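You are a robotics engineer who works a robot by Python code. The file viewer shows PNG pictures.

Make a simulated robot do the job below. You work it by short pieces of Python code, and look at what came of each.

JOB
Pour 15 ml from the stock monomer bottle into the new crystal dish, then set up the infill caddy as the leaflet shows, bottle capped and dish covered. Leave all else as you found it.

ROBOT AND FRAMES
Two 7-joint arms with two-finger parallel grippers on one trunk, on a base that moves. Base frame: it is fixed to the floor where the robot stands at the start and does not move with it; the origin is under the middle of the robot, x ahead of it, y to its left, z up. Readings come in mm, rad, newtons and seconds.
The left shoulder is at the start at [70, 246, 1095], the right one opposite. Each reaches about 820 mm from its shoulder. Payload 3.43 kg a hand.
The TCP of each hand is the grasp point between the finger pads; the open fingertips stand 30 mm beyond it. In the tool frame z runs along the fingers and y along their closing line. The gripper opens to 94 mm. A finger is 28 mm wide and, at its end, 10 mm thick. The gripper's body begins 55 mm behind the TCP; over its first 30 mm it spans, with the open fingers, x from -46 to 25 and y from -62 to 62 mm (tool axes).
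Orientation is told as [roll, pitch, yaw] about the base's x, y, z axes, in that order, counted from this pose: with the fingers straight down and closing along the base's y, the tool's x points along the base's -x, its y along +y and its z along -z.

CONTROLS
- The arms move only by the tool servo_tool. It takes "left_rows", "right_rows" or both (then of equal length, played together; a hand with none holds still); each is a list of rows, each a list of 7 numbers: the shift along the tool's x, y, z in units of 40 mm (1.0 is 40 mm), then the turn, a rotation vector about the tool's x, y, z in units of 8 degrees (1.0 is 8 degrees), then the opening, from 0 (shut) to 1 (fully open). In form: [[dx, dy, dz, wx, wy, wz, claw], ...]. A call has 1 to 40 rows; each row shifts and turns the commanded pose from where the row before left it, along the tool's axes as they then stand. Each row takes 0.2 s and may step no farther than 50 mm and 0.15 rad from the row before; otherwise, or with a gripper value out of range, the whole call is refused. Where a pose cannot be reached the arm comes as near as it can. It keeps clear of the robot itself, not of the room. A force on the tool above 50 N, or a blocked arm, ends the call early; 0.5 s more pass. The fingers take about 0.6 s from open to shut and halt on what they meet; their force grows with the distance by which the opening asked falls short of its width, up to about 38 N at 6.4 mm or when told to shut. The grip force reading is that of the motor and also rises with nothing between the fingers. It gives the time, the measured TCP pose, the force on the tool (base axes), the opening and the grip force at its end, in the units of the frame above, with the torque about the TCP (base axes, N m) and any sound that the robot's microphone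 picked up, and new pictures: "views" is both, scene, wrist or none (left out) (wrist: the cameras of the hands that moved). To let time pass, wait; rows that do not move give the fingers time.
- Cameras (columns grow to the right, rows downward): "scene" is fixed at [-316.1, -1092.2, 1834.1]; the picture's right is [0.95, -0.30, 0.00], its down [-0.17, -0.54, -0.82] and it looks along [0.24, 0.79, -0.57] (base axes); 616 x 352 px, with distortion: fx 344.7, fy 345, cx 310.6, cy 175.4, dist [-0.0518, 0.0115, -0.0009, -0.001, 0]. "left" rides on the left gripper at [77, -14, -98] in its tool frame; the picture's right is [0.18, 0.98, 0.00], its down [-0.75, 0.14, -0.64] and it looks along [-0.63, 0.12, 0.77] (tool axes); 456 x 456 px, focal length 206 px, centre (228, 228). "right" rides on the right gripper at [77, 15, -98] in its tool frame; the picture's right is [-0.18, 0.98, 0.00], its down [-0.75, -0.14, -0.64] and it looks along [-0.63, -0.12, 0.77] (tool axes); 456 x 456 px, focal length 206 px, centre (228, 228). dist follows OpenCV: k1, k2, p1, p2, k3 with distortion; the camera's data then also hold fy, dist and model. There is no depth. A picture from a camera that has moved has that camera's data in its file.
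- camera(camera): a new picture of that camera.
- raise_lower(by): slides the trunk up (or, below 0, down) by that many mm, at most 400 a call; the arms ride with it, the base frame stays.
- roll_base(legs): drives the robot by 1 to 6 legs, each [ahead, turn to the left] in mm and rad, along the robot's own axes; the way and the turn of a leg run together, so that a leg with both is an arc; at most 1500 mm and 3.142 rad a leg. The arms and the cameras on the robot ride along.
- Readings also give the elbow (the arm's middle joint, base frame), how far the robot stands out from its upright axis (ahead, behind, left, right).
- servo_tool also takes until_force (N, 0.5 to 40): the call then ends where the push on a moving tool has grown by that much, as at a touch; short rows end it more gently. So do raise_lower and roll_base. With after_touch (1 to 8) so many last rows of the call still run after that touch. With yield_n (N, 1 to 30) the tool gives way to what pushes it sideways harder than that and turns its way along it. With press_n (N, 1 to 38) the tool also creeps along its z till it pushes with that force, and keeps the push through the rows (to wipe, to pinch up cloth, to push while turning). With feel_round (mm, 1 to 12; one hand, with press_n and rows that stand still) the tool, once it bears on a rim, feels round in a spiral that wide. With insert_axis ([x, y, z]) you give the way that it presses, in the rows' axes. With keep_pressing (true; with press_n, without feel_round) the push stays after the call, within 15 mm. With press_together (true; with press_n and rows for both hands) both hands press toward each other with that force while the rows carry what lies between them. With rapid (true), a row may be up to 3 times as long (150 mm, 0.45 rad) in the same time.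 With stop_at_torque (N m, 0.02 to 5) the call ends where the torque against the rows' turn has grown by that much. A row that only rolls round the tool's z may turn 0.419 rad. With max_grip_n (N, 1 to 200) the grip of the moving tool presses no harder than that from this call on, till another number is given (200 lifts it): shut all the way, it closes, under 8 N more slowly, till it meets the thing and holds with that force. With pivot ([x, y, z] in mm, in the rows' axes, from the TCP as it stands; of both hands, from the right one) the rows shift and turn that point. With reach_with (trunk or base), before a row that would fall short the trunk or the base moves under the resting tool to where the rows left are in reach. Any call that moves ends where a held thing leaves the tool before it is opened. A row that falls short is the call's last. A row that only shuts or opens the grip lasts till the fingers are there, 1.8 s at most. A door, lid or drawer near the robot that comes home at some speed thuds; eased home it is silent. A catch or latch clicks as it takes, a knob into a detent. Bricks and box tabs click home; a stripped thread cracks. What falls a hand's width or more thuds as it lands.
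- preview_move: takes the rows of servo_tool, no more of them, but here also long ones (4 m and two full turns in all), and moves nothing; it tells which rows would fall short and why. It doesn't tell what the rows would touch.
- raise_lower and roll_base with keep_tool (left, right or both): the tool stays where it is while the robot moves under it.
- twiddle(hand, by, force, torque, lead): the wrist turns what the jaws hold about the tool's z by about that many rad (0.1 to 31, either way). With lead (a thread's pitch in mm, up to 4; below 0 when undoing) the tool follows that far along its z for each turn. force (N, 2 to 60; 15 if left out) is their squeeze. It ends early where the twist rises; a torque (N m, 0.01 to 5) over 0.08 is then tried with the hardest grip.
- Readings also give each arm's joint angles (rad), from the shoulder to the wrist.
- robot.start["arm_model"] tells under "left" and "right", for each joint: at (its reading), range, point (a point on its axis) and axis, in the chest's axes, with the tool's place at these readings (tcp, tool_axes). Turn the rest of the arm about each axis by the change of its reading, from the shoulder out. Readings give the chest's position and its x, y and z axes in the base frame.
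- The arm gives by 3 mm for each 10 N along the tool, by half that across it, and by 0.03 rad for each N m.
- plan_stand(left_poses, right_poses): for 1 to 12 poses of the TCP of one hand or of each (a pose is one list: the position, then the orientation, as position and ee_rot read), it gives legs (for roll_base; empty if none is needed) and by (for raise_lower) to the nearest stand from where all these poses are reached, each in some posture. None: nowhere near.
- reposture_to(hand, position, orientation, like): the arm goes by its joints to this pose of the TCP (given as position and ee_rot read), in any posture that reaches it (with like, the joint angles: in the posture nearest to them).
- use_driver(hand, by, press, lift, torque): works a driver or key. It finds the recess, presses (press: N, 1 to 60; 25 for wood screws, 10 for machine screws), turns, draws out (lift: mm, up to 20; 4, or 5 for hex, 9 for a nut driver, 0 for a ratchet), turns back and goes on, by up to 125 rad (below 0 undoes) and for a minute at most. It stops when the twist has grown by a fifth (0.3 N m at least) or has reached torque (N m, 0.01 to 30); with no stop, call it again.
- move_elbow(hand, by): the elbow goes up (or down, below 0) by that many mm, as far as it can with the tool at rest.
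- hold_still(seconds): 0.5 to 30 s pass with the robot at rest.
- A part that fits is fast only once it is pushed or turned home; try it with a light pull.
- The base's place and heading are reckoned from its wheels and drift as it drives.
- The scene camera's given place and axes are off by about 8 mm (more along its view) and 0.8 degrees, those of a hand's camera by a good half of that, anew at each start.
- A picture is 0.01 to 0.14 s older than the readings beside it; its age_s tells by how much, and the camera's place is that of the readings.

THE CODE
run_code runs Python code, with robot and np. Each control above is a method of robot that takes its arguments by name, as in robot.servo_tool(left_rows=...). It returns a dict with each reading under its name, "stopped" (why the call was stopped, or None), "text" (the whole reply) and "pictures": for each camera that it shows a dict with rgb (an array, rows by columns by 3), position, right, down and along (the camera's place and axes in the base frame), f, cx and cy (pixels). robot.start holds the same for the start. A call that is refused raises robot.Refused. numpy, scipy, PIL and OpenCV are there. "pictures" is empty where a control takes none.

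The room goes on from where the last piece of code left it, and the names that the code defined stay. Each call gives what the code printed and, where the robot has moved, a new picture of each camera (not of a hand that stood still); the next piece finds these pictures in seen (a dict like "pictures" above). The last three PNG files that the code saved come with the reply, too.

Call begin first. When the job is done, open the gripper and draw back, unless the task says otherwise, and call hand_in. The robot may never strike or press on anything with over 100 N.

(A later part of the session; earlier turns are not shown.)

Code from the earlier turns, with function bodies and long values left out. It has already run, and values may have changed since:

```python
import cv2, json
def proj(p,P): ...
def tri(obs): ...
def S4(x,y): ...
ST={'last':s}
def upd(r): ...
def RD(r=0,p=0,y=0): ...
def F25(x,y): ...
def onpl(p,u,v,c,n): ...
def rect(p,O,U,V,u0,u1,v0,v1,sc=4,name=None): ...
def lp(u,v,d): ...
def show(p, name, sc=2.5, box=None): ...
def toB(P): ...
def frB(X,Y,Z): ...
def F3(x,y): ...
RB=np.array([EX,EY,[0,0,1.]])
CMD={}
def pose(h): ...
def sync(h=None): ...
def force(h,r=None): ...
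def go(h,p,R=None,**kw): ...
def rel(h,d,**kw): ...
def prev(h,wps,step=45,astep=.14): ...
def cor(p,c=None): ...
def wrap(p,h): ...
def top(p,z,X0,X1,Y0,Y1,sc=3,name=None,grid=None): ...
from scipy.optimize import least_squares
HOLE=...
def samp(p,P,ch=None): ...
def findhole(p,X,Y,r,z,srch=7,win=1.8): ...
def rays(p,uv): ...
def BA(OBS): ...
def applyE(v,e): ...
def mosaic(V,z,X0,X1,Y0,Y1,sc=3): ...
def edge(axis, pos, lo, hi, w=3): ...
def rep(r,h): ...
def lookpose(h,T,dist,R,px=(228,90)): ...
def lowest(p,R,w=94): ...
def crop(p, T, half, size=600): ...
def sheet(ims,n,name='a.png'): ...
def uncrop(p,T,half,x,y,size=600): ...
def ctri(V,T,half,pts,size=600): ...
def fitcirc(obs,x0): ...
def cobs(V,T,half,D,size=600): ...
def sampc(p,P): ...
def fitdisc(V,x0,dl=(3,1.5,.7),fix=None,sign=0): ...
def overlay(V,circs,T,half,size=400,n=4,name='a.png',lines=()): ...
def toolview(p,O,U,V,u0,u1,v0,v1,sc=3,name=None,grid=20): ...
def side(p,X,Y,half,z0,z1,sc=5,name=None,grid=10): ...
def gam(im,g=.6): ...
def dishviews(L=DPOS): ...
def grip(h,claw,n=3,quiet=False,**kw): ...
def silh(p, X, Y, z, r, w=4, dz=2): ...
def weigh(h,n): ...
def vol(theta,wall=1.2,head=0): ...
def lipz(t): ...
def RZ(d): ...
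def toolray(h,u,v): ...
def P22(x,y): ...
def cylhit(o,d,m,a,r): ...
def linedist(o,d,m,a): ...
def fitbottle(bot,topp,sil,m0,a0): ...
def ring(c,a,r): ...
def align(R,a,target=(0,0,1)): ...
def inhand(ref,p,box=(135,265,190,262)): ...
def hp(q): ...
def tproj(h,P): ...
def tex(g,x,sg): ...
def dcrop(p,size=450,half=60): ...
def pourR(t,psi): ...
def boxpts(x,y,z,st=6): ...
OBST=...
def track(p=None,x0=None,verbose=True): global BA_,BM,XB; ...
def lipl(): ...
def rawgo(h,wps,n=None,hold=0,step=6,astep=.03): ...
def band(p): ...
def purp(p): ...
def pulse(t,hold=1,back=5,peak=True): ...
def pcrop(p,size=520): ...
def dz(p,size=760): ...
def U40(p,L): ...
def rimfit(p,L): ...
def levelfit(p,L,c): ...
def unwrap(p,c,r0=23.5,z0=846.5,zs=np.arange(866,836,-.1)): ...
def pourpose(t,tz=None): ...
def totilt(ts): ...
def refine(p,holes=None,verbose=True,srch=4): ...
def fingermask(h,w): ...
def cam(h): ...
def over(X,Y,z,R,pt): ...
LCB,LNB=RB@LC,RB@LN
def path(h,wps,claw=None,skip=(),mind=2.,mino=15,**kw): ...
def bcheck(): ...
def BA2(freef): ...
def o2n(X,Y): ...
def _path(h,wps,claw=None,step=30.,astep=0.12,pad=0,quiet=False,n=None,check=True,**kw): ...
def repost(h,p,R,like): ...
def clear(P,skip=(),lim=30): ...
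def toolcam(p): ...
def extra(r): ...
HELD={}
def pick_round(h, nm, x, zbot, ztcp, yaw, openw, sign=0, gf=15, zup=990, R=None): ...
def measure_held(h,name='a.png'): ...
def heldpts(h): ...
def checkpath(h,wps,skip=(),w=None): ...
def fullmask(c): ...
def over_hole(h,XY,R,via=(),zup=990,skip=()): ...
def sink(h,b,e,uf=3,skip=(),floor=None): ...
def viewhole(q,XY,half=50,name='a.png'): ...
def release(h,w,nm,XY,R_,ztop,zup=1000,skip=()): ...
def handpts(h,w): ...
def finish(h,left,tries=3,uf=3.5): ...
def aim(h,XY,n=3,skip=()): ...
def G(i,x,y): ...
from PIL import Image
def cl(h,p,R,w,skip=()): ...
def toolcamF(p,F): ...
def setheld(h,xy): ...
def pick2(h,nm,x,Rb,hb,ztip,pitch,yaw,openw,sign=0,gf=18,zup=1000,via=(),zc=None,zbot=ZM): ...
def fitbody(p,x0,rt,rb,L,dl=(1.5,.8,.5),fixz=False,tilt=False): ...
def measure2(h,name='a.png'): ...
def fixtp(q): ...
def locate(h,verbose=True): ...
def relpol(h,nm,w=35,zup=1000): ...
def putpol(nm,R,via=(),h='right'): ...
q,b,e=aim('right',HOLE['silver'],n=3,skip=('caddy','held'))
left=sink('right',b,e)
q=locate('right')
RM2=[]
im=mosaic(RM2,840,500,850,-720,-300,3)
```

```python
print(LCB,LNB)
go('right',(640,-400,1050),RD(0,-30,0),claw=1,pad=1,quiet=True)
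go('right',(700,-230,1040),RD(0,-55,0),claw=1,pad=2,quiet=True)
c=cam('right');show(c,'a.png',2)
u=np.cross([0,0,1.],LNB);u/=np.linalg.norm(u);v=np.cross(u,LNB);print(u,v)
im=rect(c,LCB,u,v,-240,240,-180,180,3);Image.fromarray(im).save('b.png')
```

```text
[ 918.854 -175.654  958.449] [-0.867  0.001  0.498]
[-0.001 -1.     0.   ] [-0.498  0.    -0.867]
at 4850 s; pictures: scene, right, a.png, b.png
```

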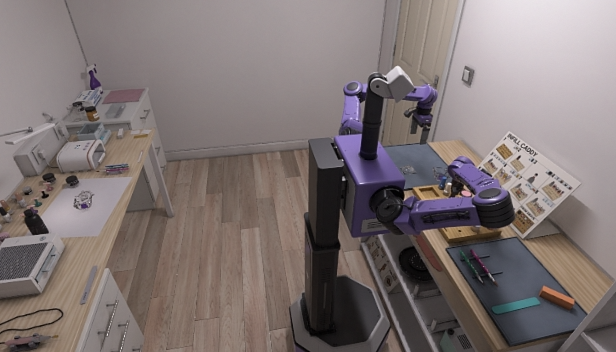

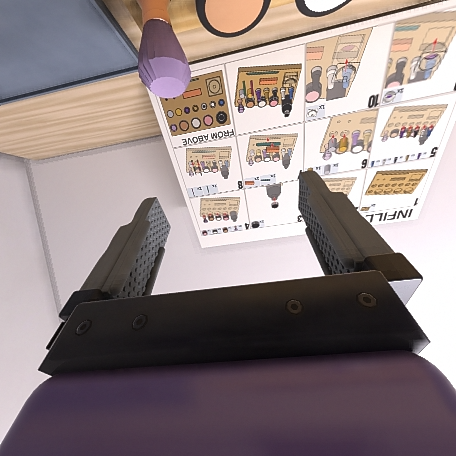

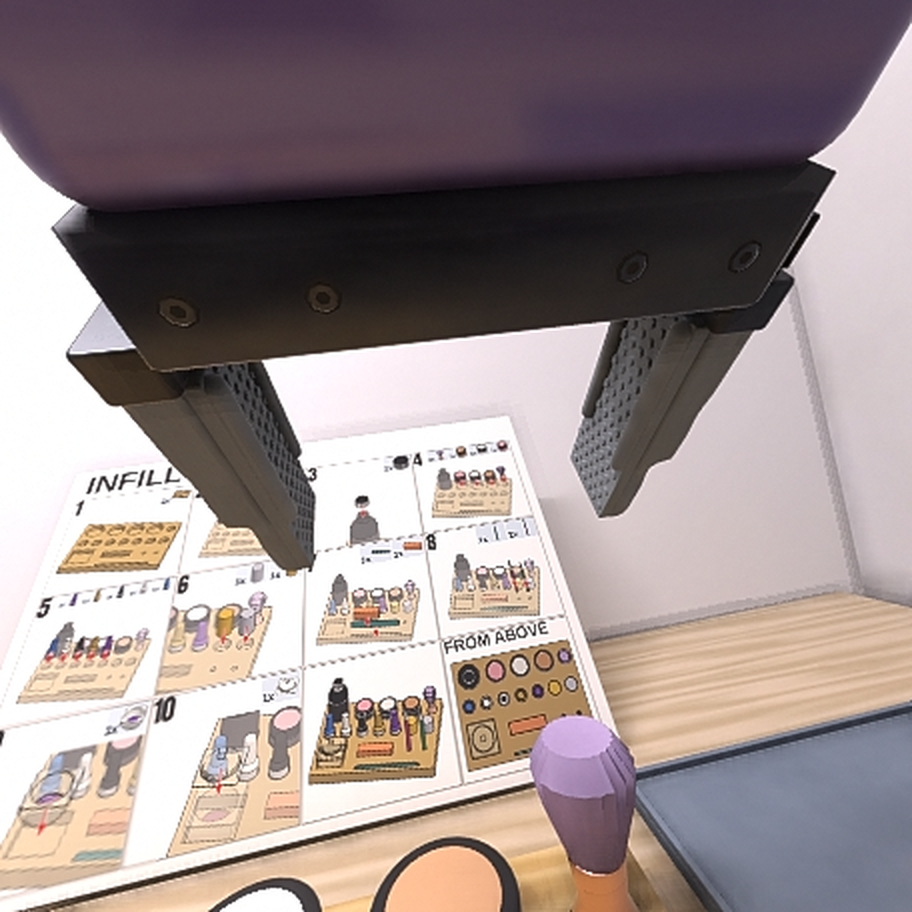

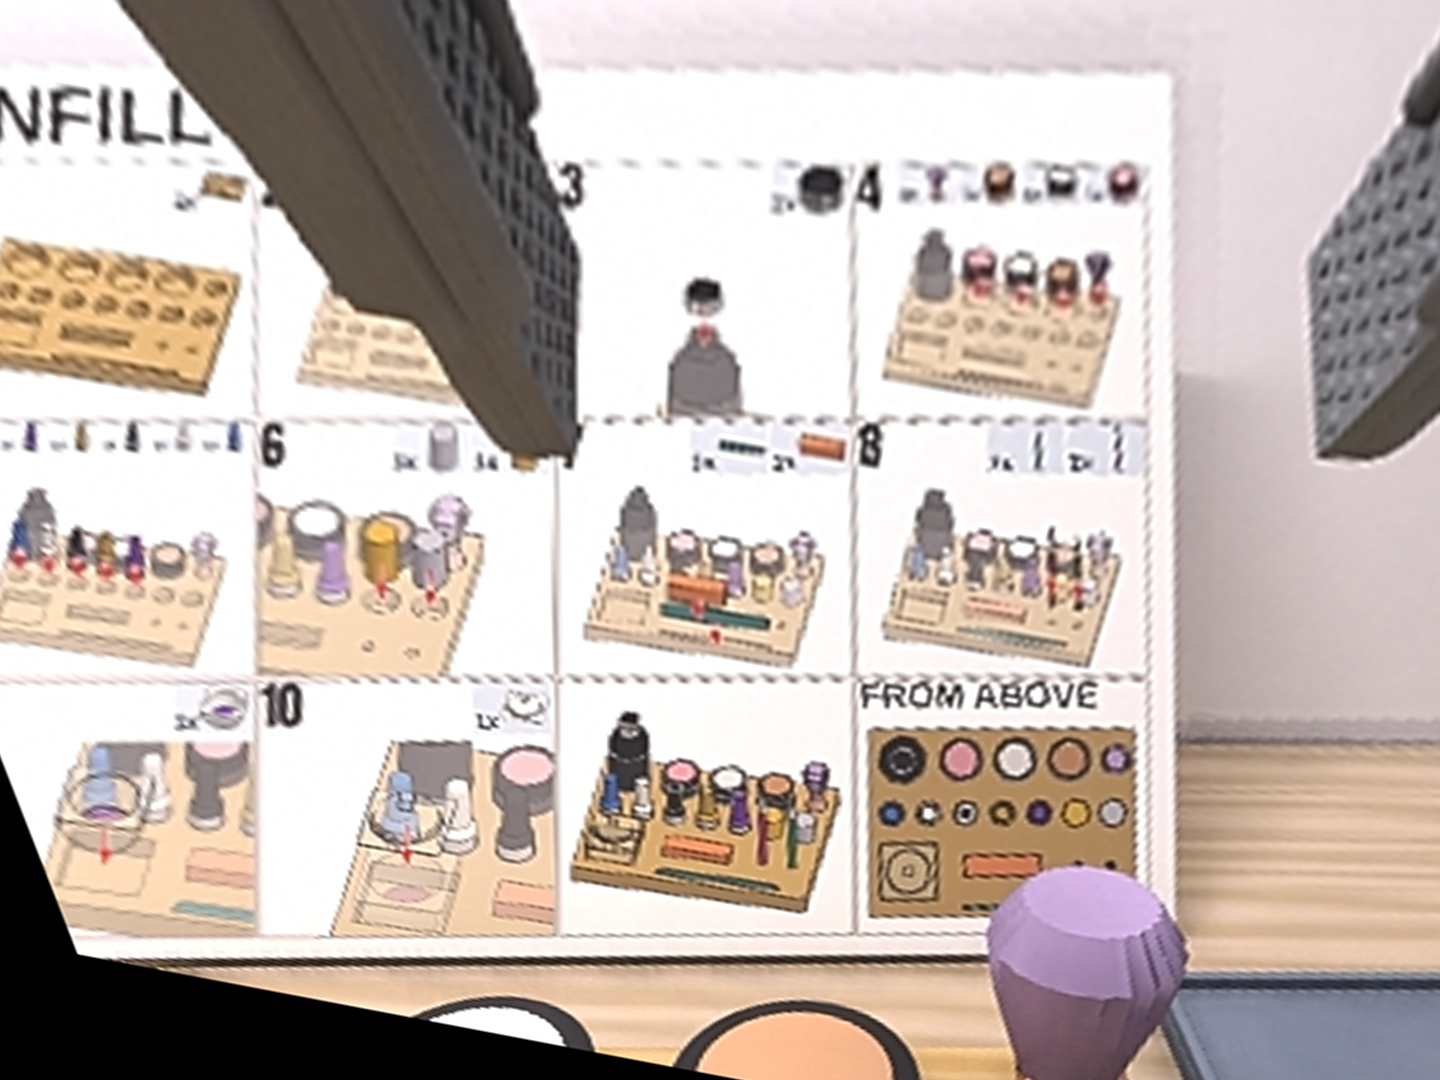

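```python
T=LCB+v*22+u*(-5);R=RD(0,-60,0)
p,cp=lookpose('right',T,165,R,px=(228,60));print(p,cp,cl('right',p,R,94))
go('right',p,R,pad=3,quiet=True)
c=cam('right')
im=rect(c,T,u,v,-55,55,-65,35,9);Image.fromarray(im).save('b.png')
im=rect(c,LCB,u,v,-55,55,40,140,9);Image.fromarray(im).save('a.png')
```

```text
[ 882.944 -185.484 1040.53 ] [ 764.352 -170.678 1020.706] {}
at 4852 s; pictures: scene, right, b.png, a.png
```

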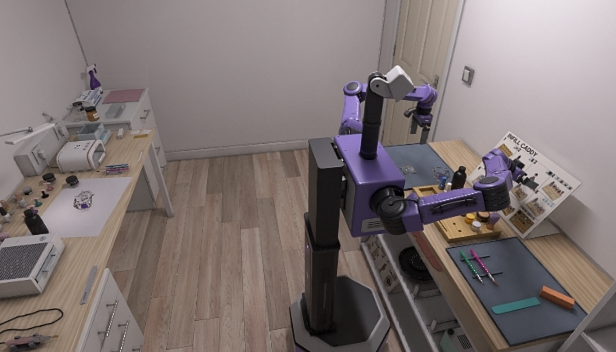

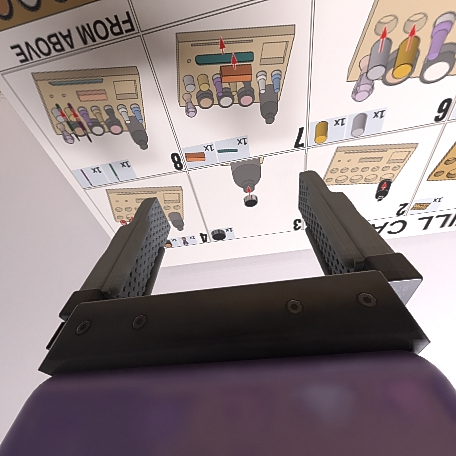

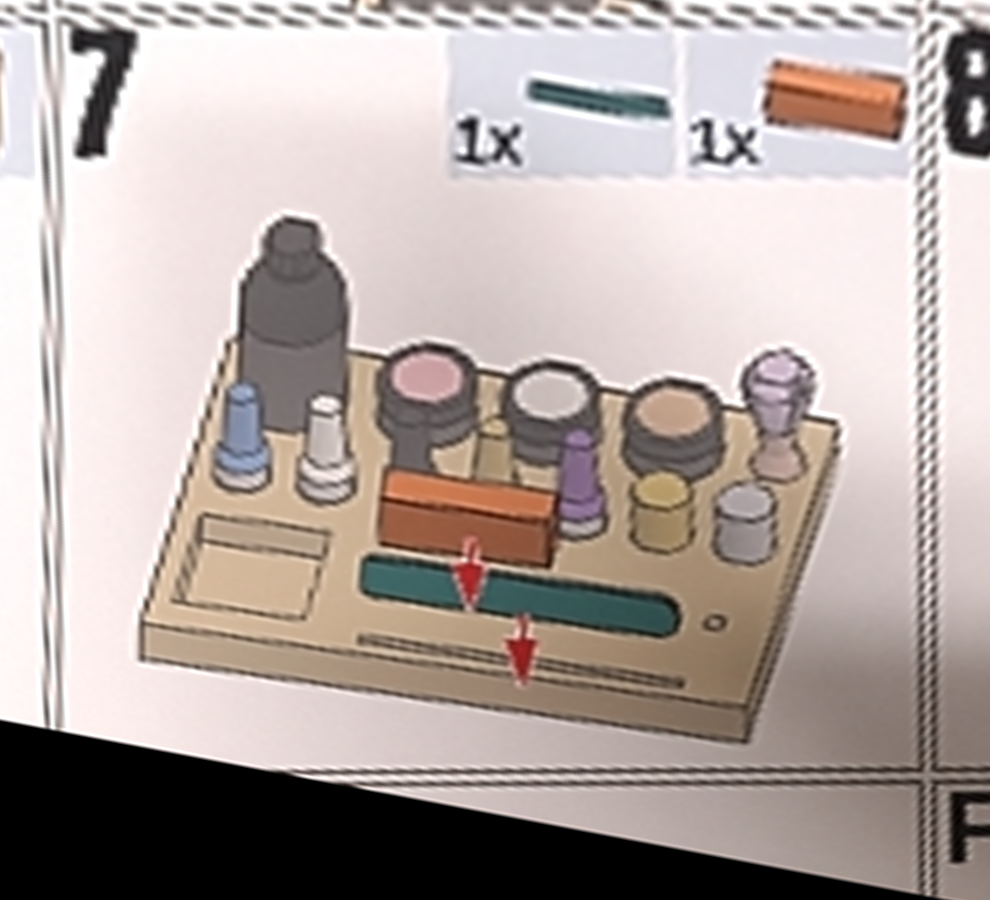

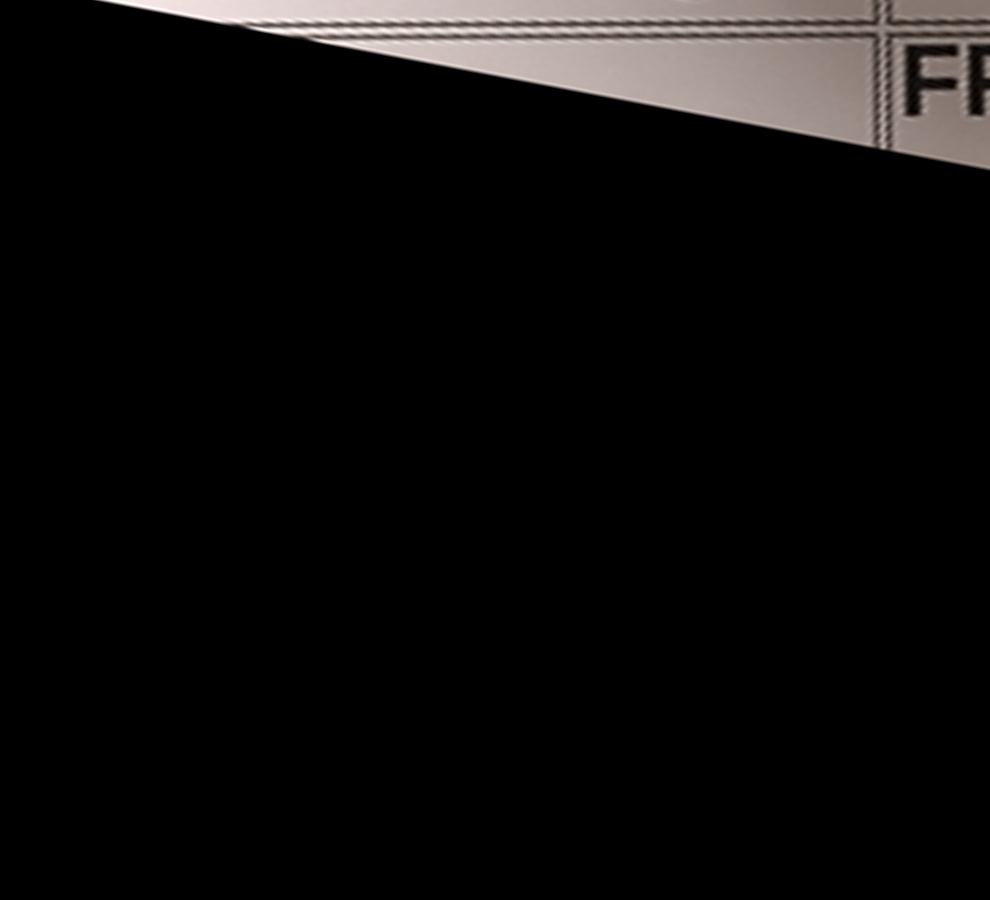

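```python
go('right',(700,-230,1050),RD(0,-45,0),quiet=True)
go('right',(620,-450,1020),RD(0,0,0),pad=2,quiet=True)
def seg(p,kind):
    a=p['rgb'].astype(float);r,g,b=a[...,0],a[...,1],a[...,2]
    return {'orange':(r-b)/(r+b+20),'teal':(g-r)/(g+r+20),'mag':(r-g)/(r+g+20),'green':(g-r)/(g+r+20)}[kind]
def contour(p,kind,th,T):
    from skimage import measure
def blob(p,kind,th,T,up_=4):
    s=cv2.resize(seg(p,kind).astype(np.float32),None,fx=up_,fy=up_,interpolation=cv2.INTER_LINEAR);m=(s>th).astype(np.uint8)
    n,l=cv2.connectedComponents(m);uv=proj(p,np.array(T,float))[0];i,j=int((uv[1]+.5)*up_),int((uv[0]+.5)*up_)
    if not(0<=i<l.shape[0] and 0<=j<l.shape[1]) or l[i,j]==0: return None
    cs=cv2.findContours((l==l[i,j]).astype(np.uint8),cv2.RETR_EXTERNAL,cv2.CHAIN_APPROX_NONE)[0];c=max(cs,key=len)[:,0]
    c=(c+.5)/up_-.5;fm=cv2.dilate(fingermask(p['h'],p['w']).astype(np.uint8),np.ones((5,5)))
    k=(c>2).all(1)&(c<453).all(1);c=c[k];return c[fm[c[:,1].round().astype(int),c[:,0].round().astype(int)]==0][::3]
from scipy.spatial import ConvexHull
def hulld(P,uv):
    e=ConvexHull(P).equations;return (uv@e[:,:2].T+e[:,2]).max(1)
def boxc(x):
    X,Y,a,L,W,z0,z1=x;R=RZ(a);return np.array([[X,Y,0]+R@[i*L/2,j*W/2,0]+[0,0,z] for z in(z0,z1) for i,j in((-1,-1),(1,-1),(1,1),(-1,1))])
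def boxlines(x):
    c=boxc(x);return [c[[0,1,2,3,0]],c[[4,5,6,7,4]]]+[c[[i,i+4]] for i in range(4)]
VB=[(p,blob(p,'orange',.15,[766,-613,860])) for p in RM2[2:6]];VB=[(p,c) for p,c in VB if c is not None];print([len(c) for p,c in VB])
f=lambda x:np.concatenate([hulld(proj(p,boxc(x)),c) for p,c in VB])
s_=least_squares(f,[766,-613,-48,95,25,837.5,866],loss='soft_l1',f_scale=.5);xb=s_.x;print(xb.round(2),np.median(abs(s_.fun)))
overlay([p for p,c in VB],[],[766,-613,850],65,450,4,'a.png',boxlines(xb))
def filepts(x):
    X,Y,a,L,W,z0,z1,r1,r2=x;t=np.linspace(0,np.pi/2,7);P=[]
    for sx,r in((1,r1),(-1,r2)):
        for sy in(1,-1): P+=[[sx*(L/2-r+r*np.cos(k)),sy*(W/2-r+r*np.sin(k))] for k in t]
    P=np.array(P)@RZ(a)[:2,:2].T+[X,Y];return np.vstack([np.c_[P,np.full(len(P),z)] for z in(z0,z1)])
VF=[(p,blob(p,'teal',.14,T_)) for p,T_ in zip([RM2[1],RM2[2],RM2[5],RM2[6]],[[600,-601,841]]*4)];VF=[(p,c) for p,c in VF if c is not None];print([len(c) for p,c in VF])
f=lambda x:np.concatenate([hulld(proj(p,filepts(x)),c) for p,c in VF])
s_=least_squares(f,[620,-601,1,178,28,837.5,841,7,13.5],loss='soft_l1',f_scale=.5);xf=s_.x;print(xf.round(2),np.median(abs(s_.fun)))
sheet([crop(p,[540,-602,839],25,450) for p,c in VF]+[crop(p,[700,-600,839],25,450) for p,c in VF],4,'b.png')
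```

```text
[214, 366, 458, 230]
[ 766.21 -611.36  -48.16   95.42   25.6   838.56  868.89] 0.3216592646204788
[415, 501, 548, 276]
[ 619.88 -600.02    0.78  177.81   29.01  842.06  840.64    7.91   13.53] 0.3152591458144123
at 4856 s; pictures: scene, right, a.png, b.png
```

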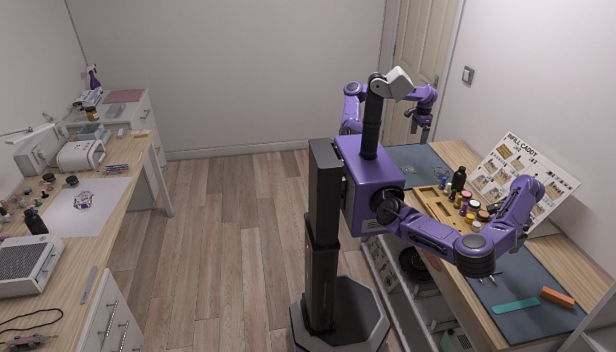

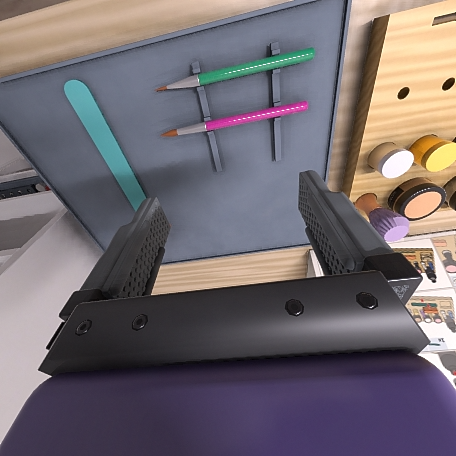

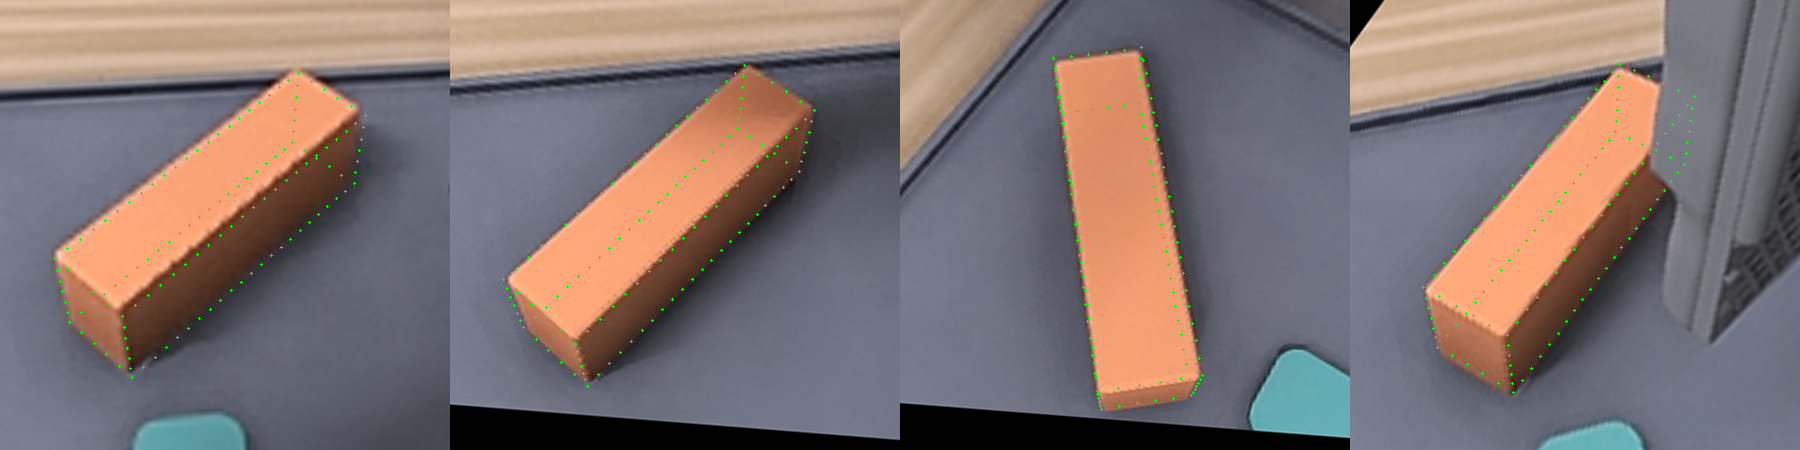

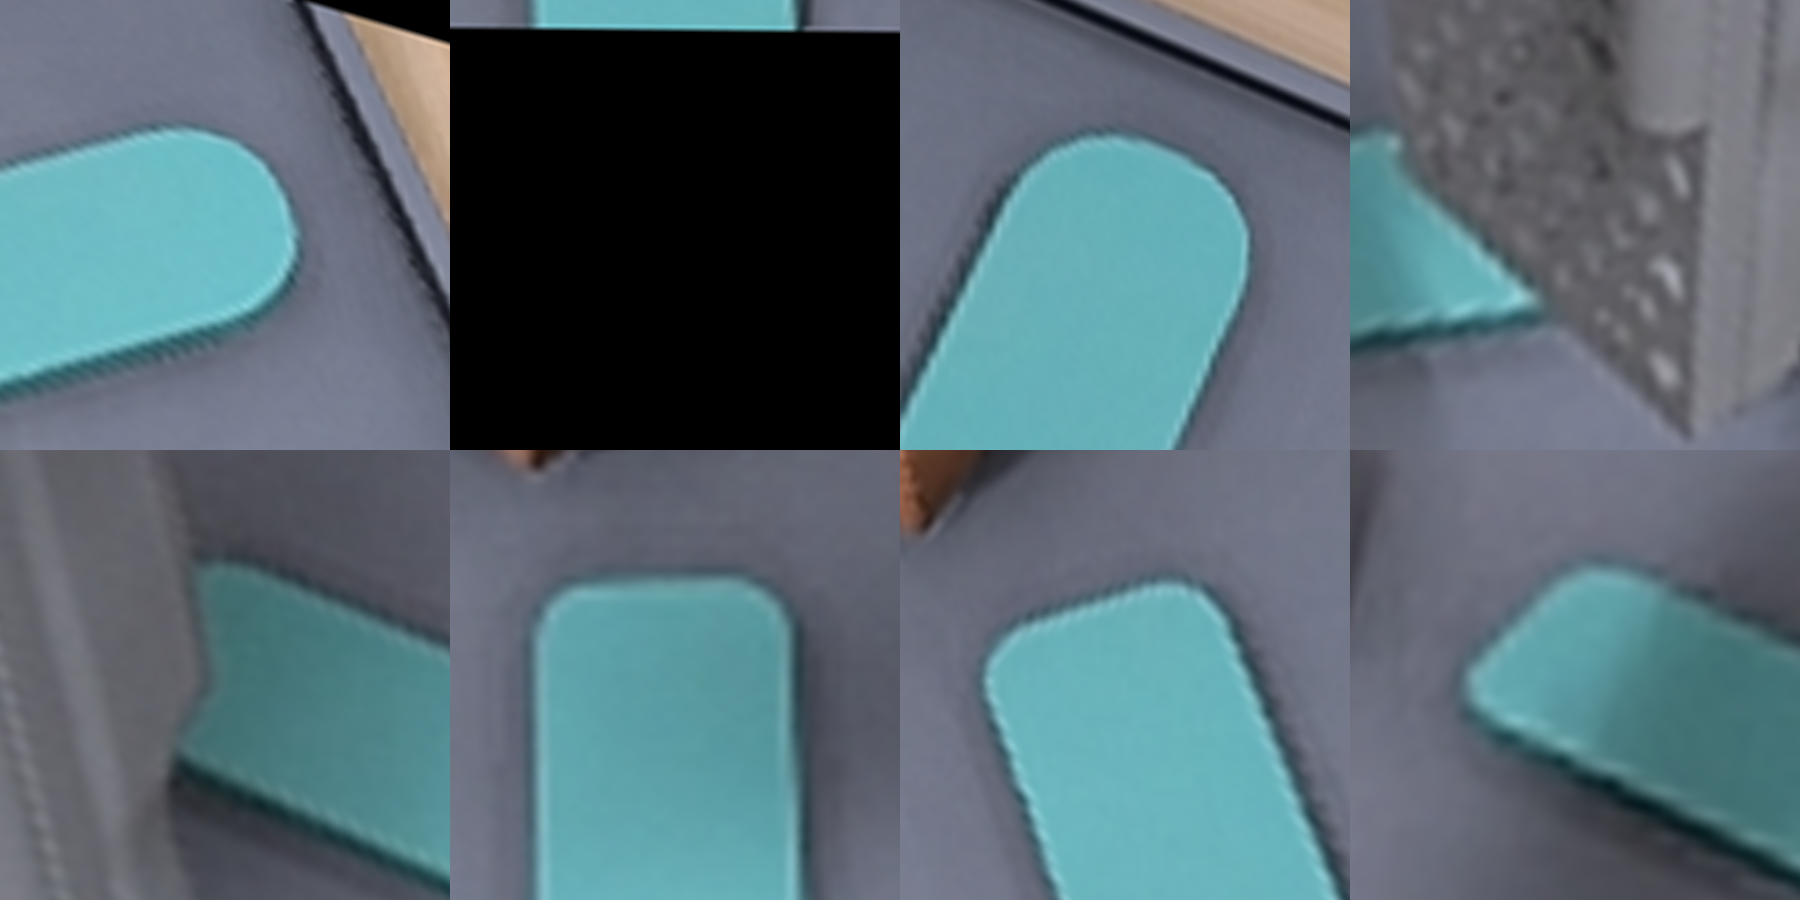

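```python
print({h:[(j['range']) for j in robot.start['arm_model'][h]['joints']] if 'joints' in robot.start['arm_model'][h] else robot.start['arm_model'][h].keys() for h in('left','right')})
print(ST['last']['right_joint angles'],ST['last']['left_joint angles'])
def RH(a,s):
    a=np.radians(a);z=np.array([np.cos(a),np.sin(a),0]);y=np.array([0,0,s*1.]);return np.c_[np.cross(y,z),y,z]
pk=([575,-600.6,868],RD(0,0,0.8));upp=([575,-600.6,1020],None)
print('A');prev('right',[upp,pk,upp,([600,-400,1040],RD(0,-45,45)),([660,-150,1030],RD(0,-90,45)),([660,-150,1030],RH(45,-1))])
print('B');prev('right',[upp,pk,upp,([600,-400,1040],RD(0,-45,45)),([660,-150,1030],RD(0,-90,45)),([660,-150,1030],RH(45,1))])
print('L1');prev('left',[([630,-100,1130],RD(0,0,-45)),([630,-100,1070],None),([555,-158,1000],RD(0,0,-90)),([555,-158,890],None)])
print('L2');prev('left',[([630,-100,1130],RD(0,0,-45)),([630,-100,1070],None),([555,-158,1000],RD(0,0,90)),([555,-158,890],None)])
```

```text
{'left': dict_keys(['at', 'range', 'point', 'axis', 'slides', 'tcp', 'tool_axes']), 'right': dict_keys(['at', 'range', 'point', 'axis', 'slides', 'tcp', 'tool_axes'])}
[2.442, 1.213, 0.922, 1.957, -0.581, -2.002, 1.316] [2.695, 1.178, 0.768, 1.986, -0.431, -2.068, 1.374]
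A
every row is in reach
B
every row is in reach
L1
every row is in reach
L2
every row is in reach
at 4856 s; pictures: scene
```

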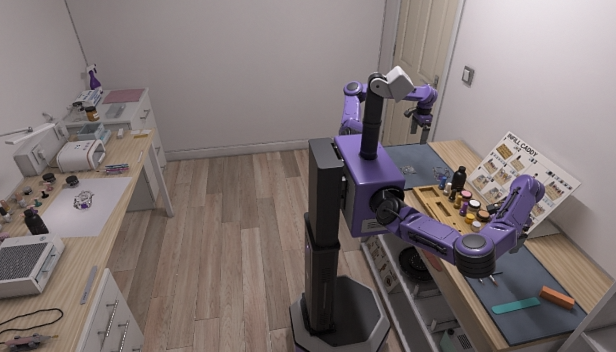

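```python
for k in('buffer','buffer1','buffer2'): OBST.pop(k)
for i,d in enumerate((-36,-12,12,36)): OBST['buf%d'%i]=(xb[0]+d*np.cos(np.radians(xb[2])),xb[1]+d*np.sin(np.radians(xb[2])),18,869)
for i,Yy in enumerate(range(-345,-531,-12)):
    OBST['mg%d'%i]=(602,Yy,8,854)
    if Yy>-522: OBST['gr%d'%i]=(555.5,Yy,8,854)
R=RD(0,0,.8);gx=573
path('right',[([gx,-600.7,1000],R),([gx,-600.7,885],R)],claw=44/94,pad=3,quiet=True)
c=cam('right');cb=blob(c,'teal',.14,[gx,-600.7,841])
x0=np.array([619.9,-600,.78,178,28.6,838,841.5,7.5,13.5])
s_=least_squares(lambda y:np.r_[hulld(proj(c,filepts(np.r_[y[:3],x0[3:]])),cb),(y[0]-x0[0])*.5],x0[:3],loss='soft_l1',f_scale=.5);print(s_.x,np.median(abs(s_.fun)),fixtp(c)['tp_true'])
xf=np.r_[s_.x,x0[3:]]
Yg=xf[1]+(gx-xf[0])*np.tan(np.radians(xf[2]));R=RD(0,0,xf[2])
go('right',[gx,Yg,874],R,pad=1,quiet=True,step=6,skip=('mat',))
r=go('right',[gx,Yg,863],R,step=1,until_force=3,skip=('mat','table'))
r=upd(robot.hold_still(seconds=1));print(RB@r['right_mean force'],pose('right')[0])
c=cam('right');show(c,'a.png',4,(128,180,328,400))
```

```text
[ 620.384 -600.612    0.819] 0.1814284975276621 [ 572.431 -600.892  885.837]
t=4862.9 right p=[ 572.5 -601.1  866.8] rpy=[0.1 0.1 0.6] F=[-0.   0.4  0. ] M=[-0.05 -0.01  0.  ] w=44.2 g=0.1 el=[ 237. -652. 1047.] STOP: stopped in row 11 (right hand): the force on the tool changed by as much as was asked; the commanded pose now lies on the row's line, as far along as the tool got
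[-0.103 -0.063  0.75 ] [ 572.623 -601.095  866.6  ]
at 4864 s; pictures: scene, right, a.png
```

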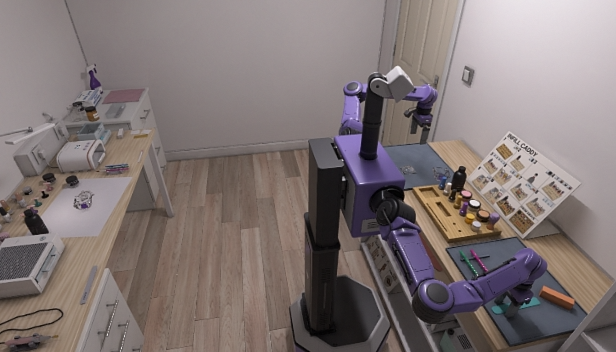

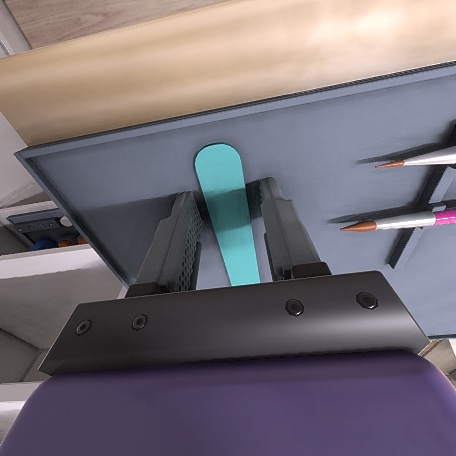

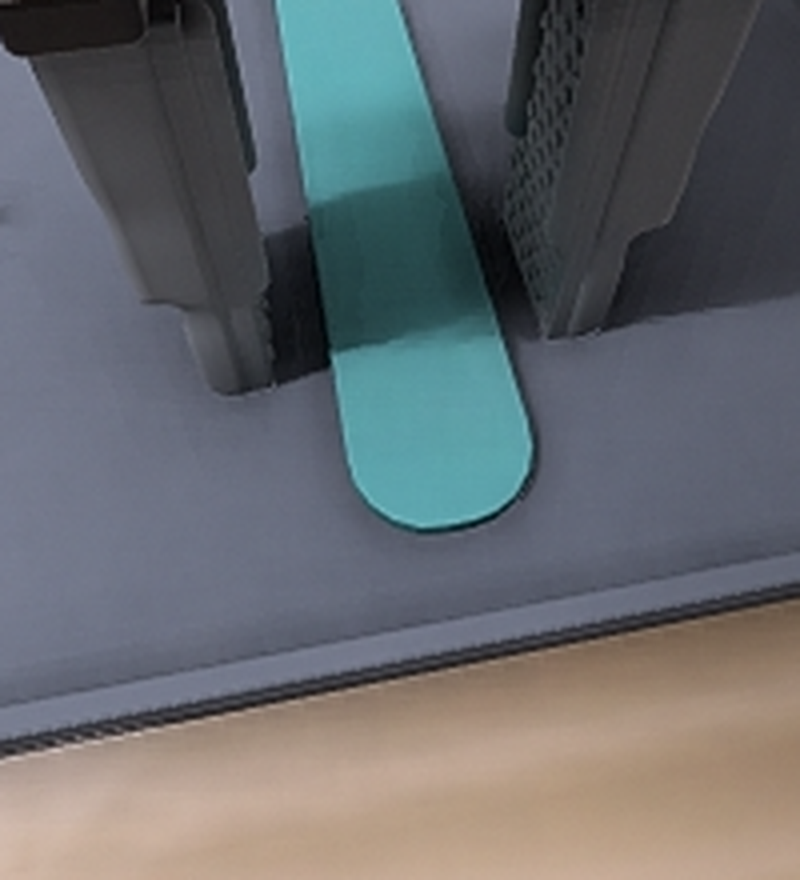

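```python
r=grip('right',0,7,max_grip_n=15)
go('right',CMD['right'][0]+[0,0,12],None,step=3,pad=2,skip=('mat','table'))
c=cam('right');show(c,'a.png',4,(128,160,328,380))
```

```text
t=4866.5 right p=[ 572.7 -601.2  866.8] rpy=[ 0.1 -0.1  0.6] F=[-0.3  0.6  0.2] M=[ 0.   -0.02  0.02] w=27.1 g=14.3 el=[ 237. -652. 1047.] 
t=4867.8 right p=[ 573.3 -601.5  879.3] rpy=[-0.  -0.1  0.7] F=[-0.3 -0.4  0. ] M=[ 0.    0.   -0.02] w=27.1 g=14.8 el=[ 241. -653. 1052.]
at 4868 s; pictures: scene, right, a.png
```

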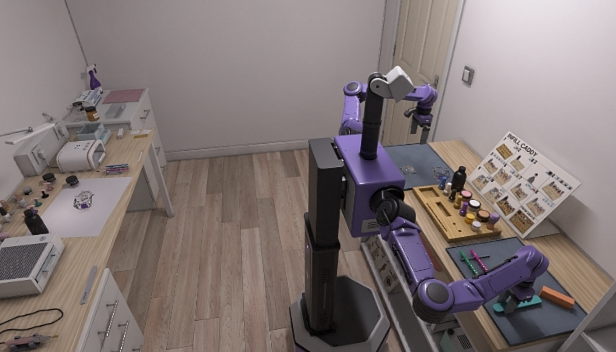

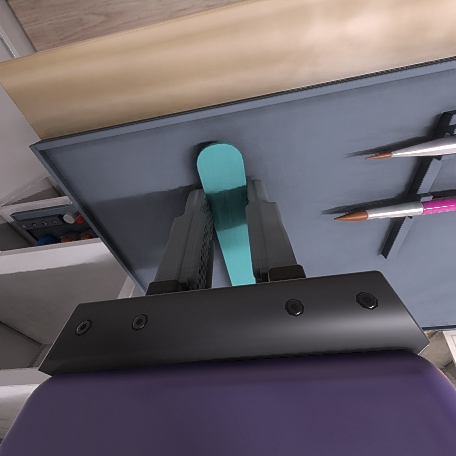

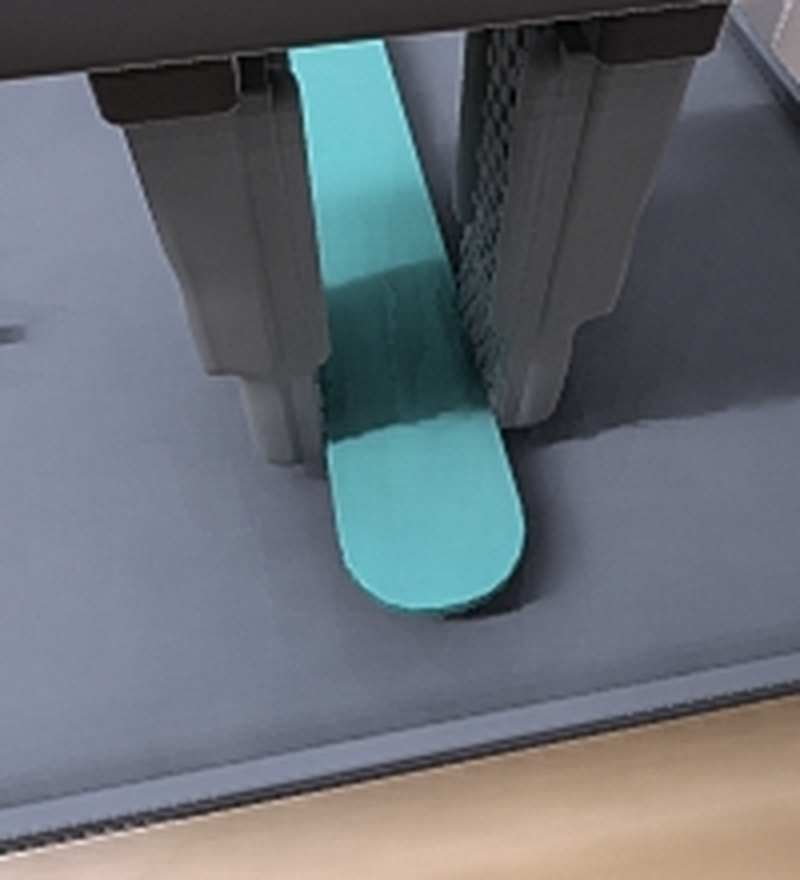

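```python
FP=filepts([0,0,0,178,28.5,-1.9,1.9,7.5,13.5])
FPd=np.vstack([FP,boxpts((-80,80),(-14.2,14.2),(-1.9,1.9),7)])
def setfile(h,c,A): HELD[h]=dict(nm='file',c=np.array(c,float),A=A,pts=np.array(c)+FPd@A.T)
setfile('right',[-47.7,0,27.3],np.diag([-1.,1,-1]))
go('right',[573,-600,1000],None,step=15,quiet=True)
RHO=RH(45,-1);PHO=np.array([655,-160,1030.])
path('right',[([590,-430,1040],RD(0,-35,45)),([640,-250,1050],RD(0,-90,45)),(PHO,RHO)],step=20,astep=.08,pad=3)
c=cam('right');show(c,'a.png',2)
print(ST['last']['right_joint angles'])
```

```text
Traceback (most recent call last):
  File "code152", line 8, in <module>
    path('right',[([590,-430,1040],RD(0,-35,45)),([640,-250,1050],RD(0,-90,45)),(PHO,RHO)],step=20,astep=.08,pad=3)
    ~~~~^^^^^^^^^^^^^^^^^^^^^^^^^^^^^^^^^^^^^^^^^^^^^^^^^^^^^^^^^^^^^^^^^^^^^^^^^^^^^^^^^^^^^^^^^^^^^^^^^^^^^^^^^^^
  File "code79", line 46, in path
    return _path(h,wps,**kw)
  File "code86", line 9, in _path
    if 'every row is in reach' not in t: raise RuntimeError(t)
                                         ^^^^^^^^^^^^^^^^^^^^^
RuntimeError: right hand would fall short: row 14 (row 14: joint 4 at its end (1 is at the shoulder); short by 26.0 mm and 0.122 rad; another posture of the arm reaches the last pose; with reach_with the robot looks for a place from which the rows are in reach)
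at 4870 s; pictures: scene, right
```

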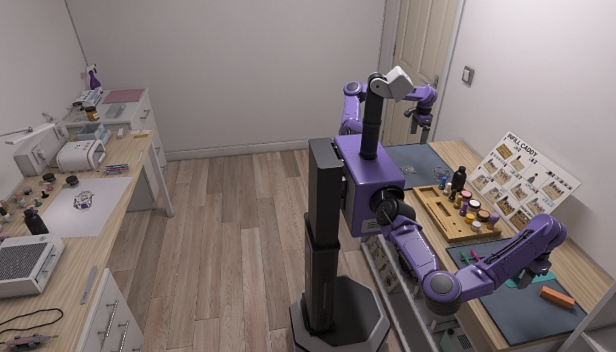

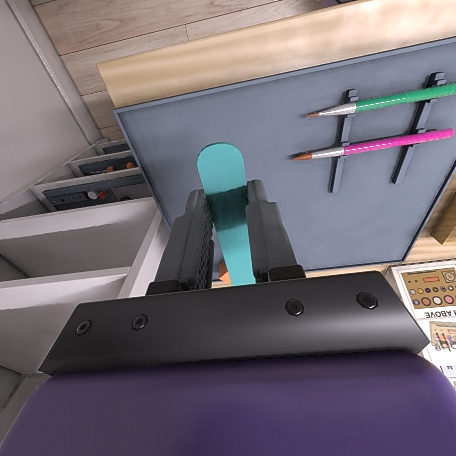

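```python
PHO=np.array([665,-115,1030.])
path('right',[([630,-430,1040],RD(0,-30,45)),([690,-220,1050],RD(0,-90,45)),(PHO,RHO)],step=20,astep=.08,pad=3)
c=cam('right');show(c,'a.png',2)
print(ST['last']['right_joint angles'])
```

```text
t=4880.6 right p=[ 663.4 -115.3 1029.5] rpy=[-90.1   0.  135.2] F=[-0.6 -0.1 -0.7] M=[-0.05 -0.01  0.01] w=27.1 g=15.2 el=[ 402. -543.  924.] 
[0.665, 0.731, 2.222, 2.297, -2.868, -0.661, -0.543]
at 4881 s; pictures: scene, right, a.png
```

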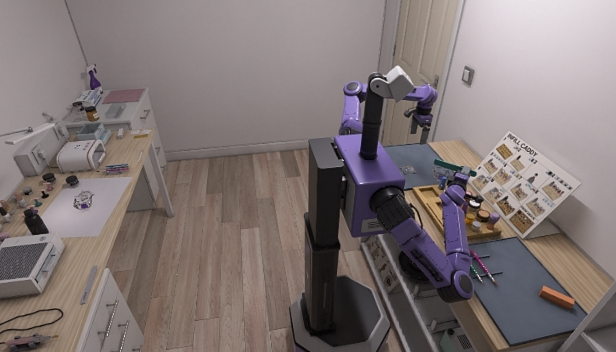

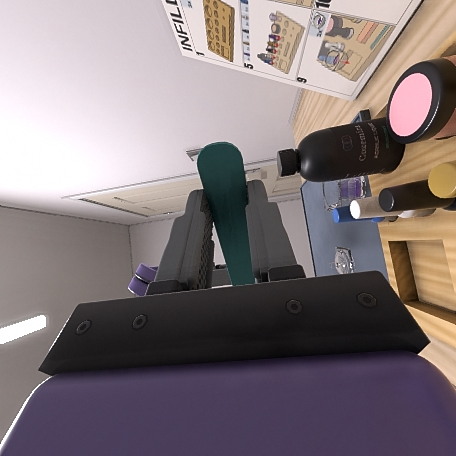

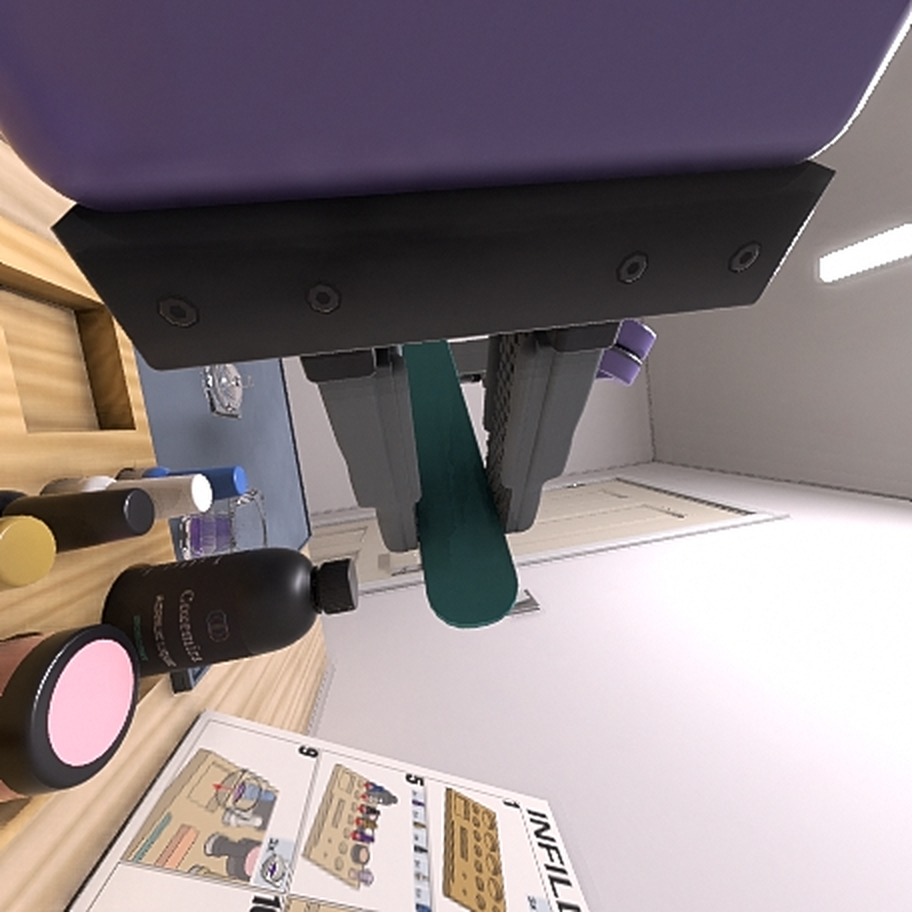

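```python
pr,Rr=pose('right');fc=pr+Rr@HELD['right']['c'];print(fc)
RL=RD(0,0,-45)
path('left',[([600,150,1130],RD(0,0,-20)),([fc[0],fc[1],1120],RL),([fc[0],fc[1],1088],RL)],claw=24/94,pad=3,mino=8)
cl_=cam('left');cr=cam('right')
def filew(h,q=None):
    if q is None: p,R=pose(h)
    else: p,R=q['tp_true'],q['tR_true']
    return p+R@HELD[h]['c'],R@HELD[h]['A']
def drawpts(p,P,name,sc=2.5,box=None):
    im=cv2.resize(p['rgb'],None,fx=4,fy=4,interpolation=cv2.INTER_CUBIC)
    for x,y in (proj(p,P)+.5)*4: cv2.circle(im,(int(x),int(y)),2,(255,0,0),-1)
    im=im[::-1,::-1]
    if box: im=im[box[1]*4:box[3]*4,box[0]*4:box[2]*4]
    im=cv2.resize(np.ascontiguousarray(im),None,fx=sc/4,fy=sc/4,interpolation=cv2.INTER_AREA);Image.fromarray(im).save(name);return im
FE=np.vstack([FP]+[np.c_[np.linspace(-75,80,20),np.full(20,a),np.full(20,b_)] for a in(-14.25,14.25) for b_ in(-1.9,1.9)])
c_,A=filew('right',fixtp(cr));drawpts(cl_,c_+FE@A.T,'a.png',3.5,(110,130,350,456));drawpts(cr,c_+FE@A.T,'b.png',4,(130,130,330,350));
```

```text
[ 648.762  -62.337 1029.56 ]
t=4884.5 left p=[ 651.5  -63.1 1089.7] rpy=[  0.1   0.2 -45. ] F=[-0.3  0.3  0. ] M=[0. 0. 0.] w=36.5 g=0.1 el=[ 462.  213. 1277.]
at 4885 s; pictures: scene, left, a.png, b.png
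```

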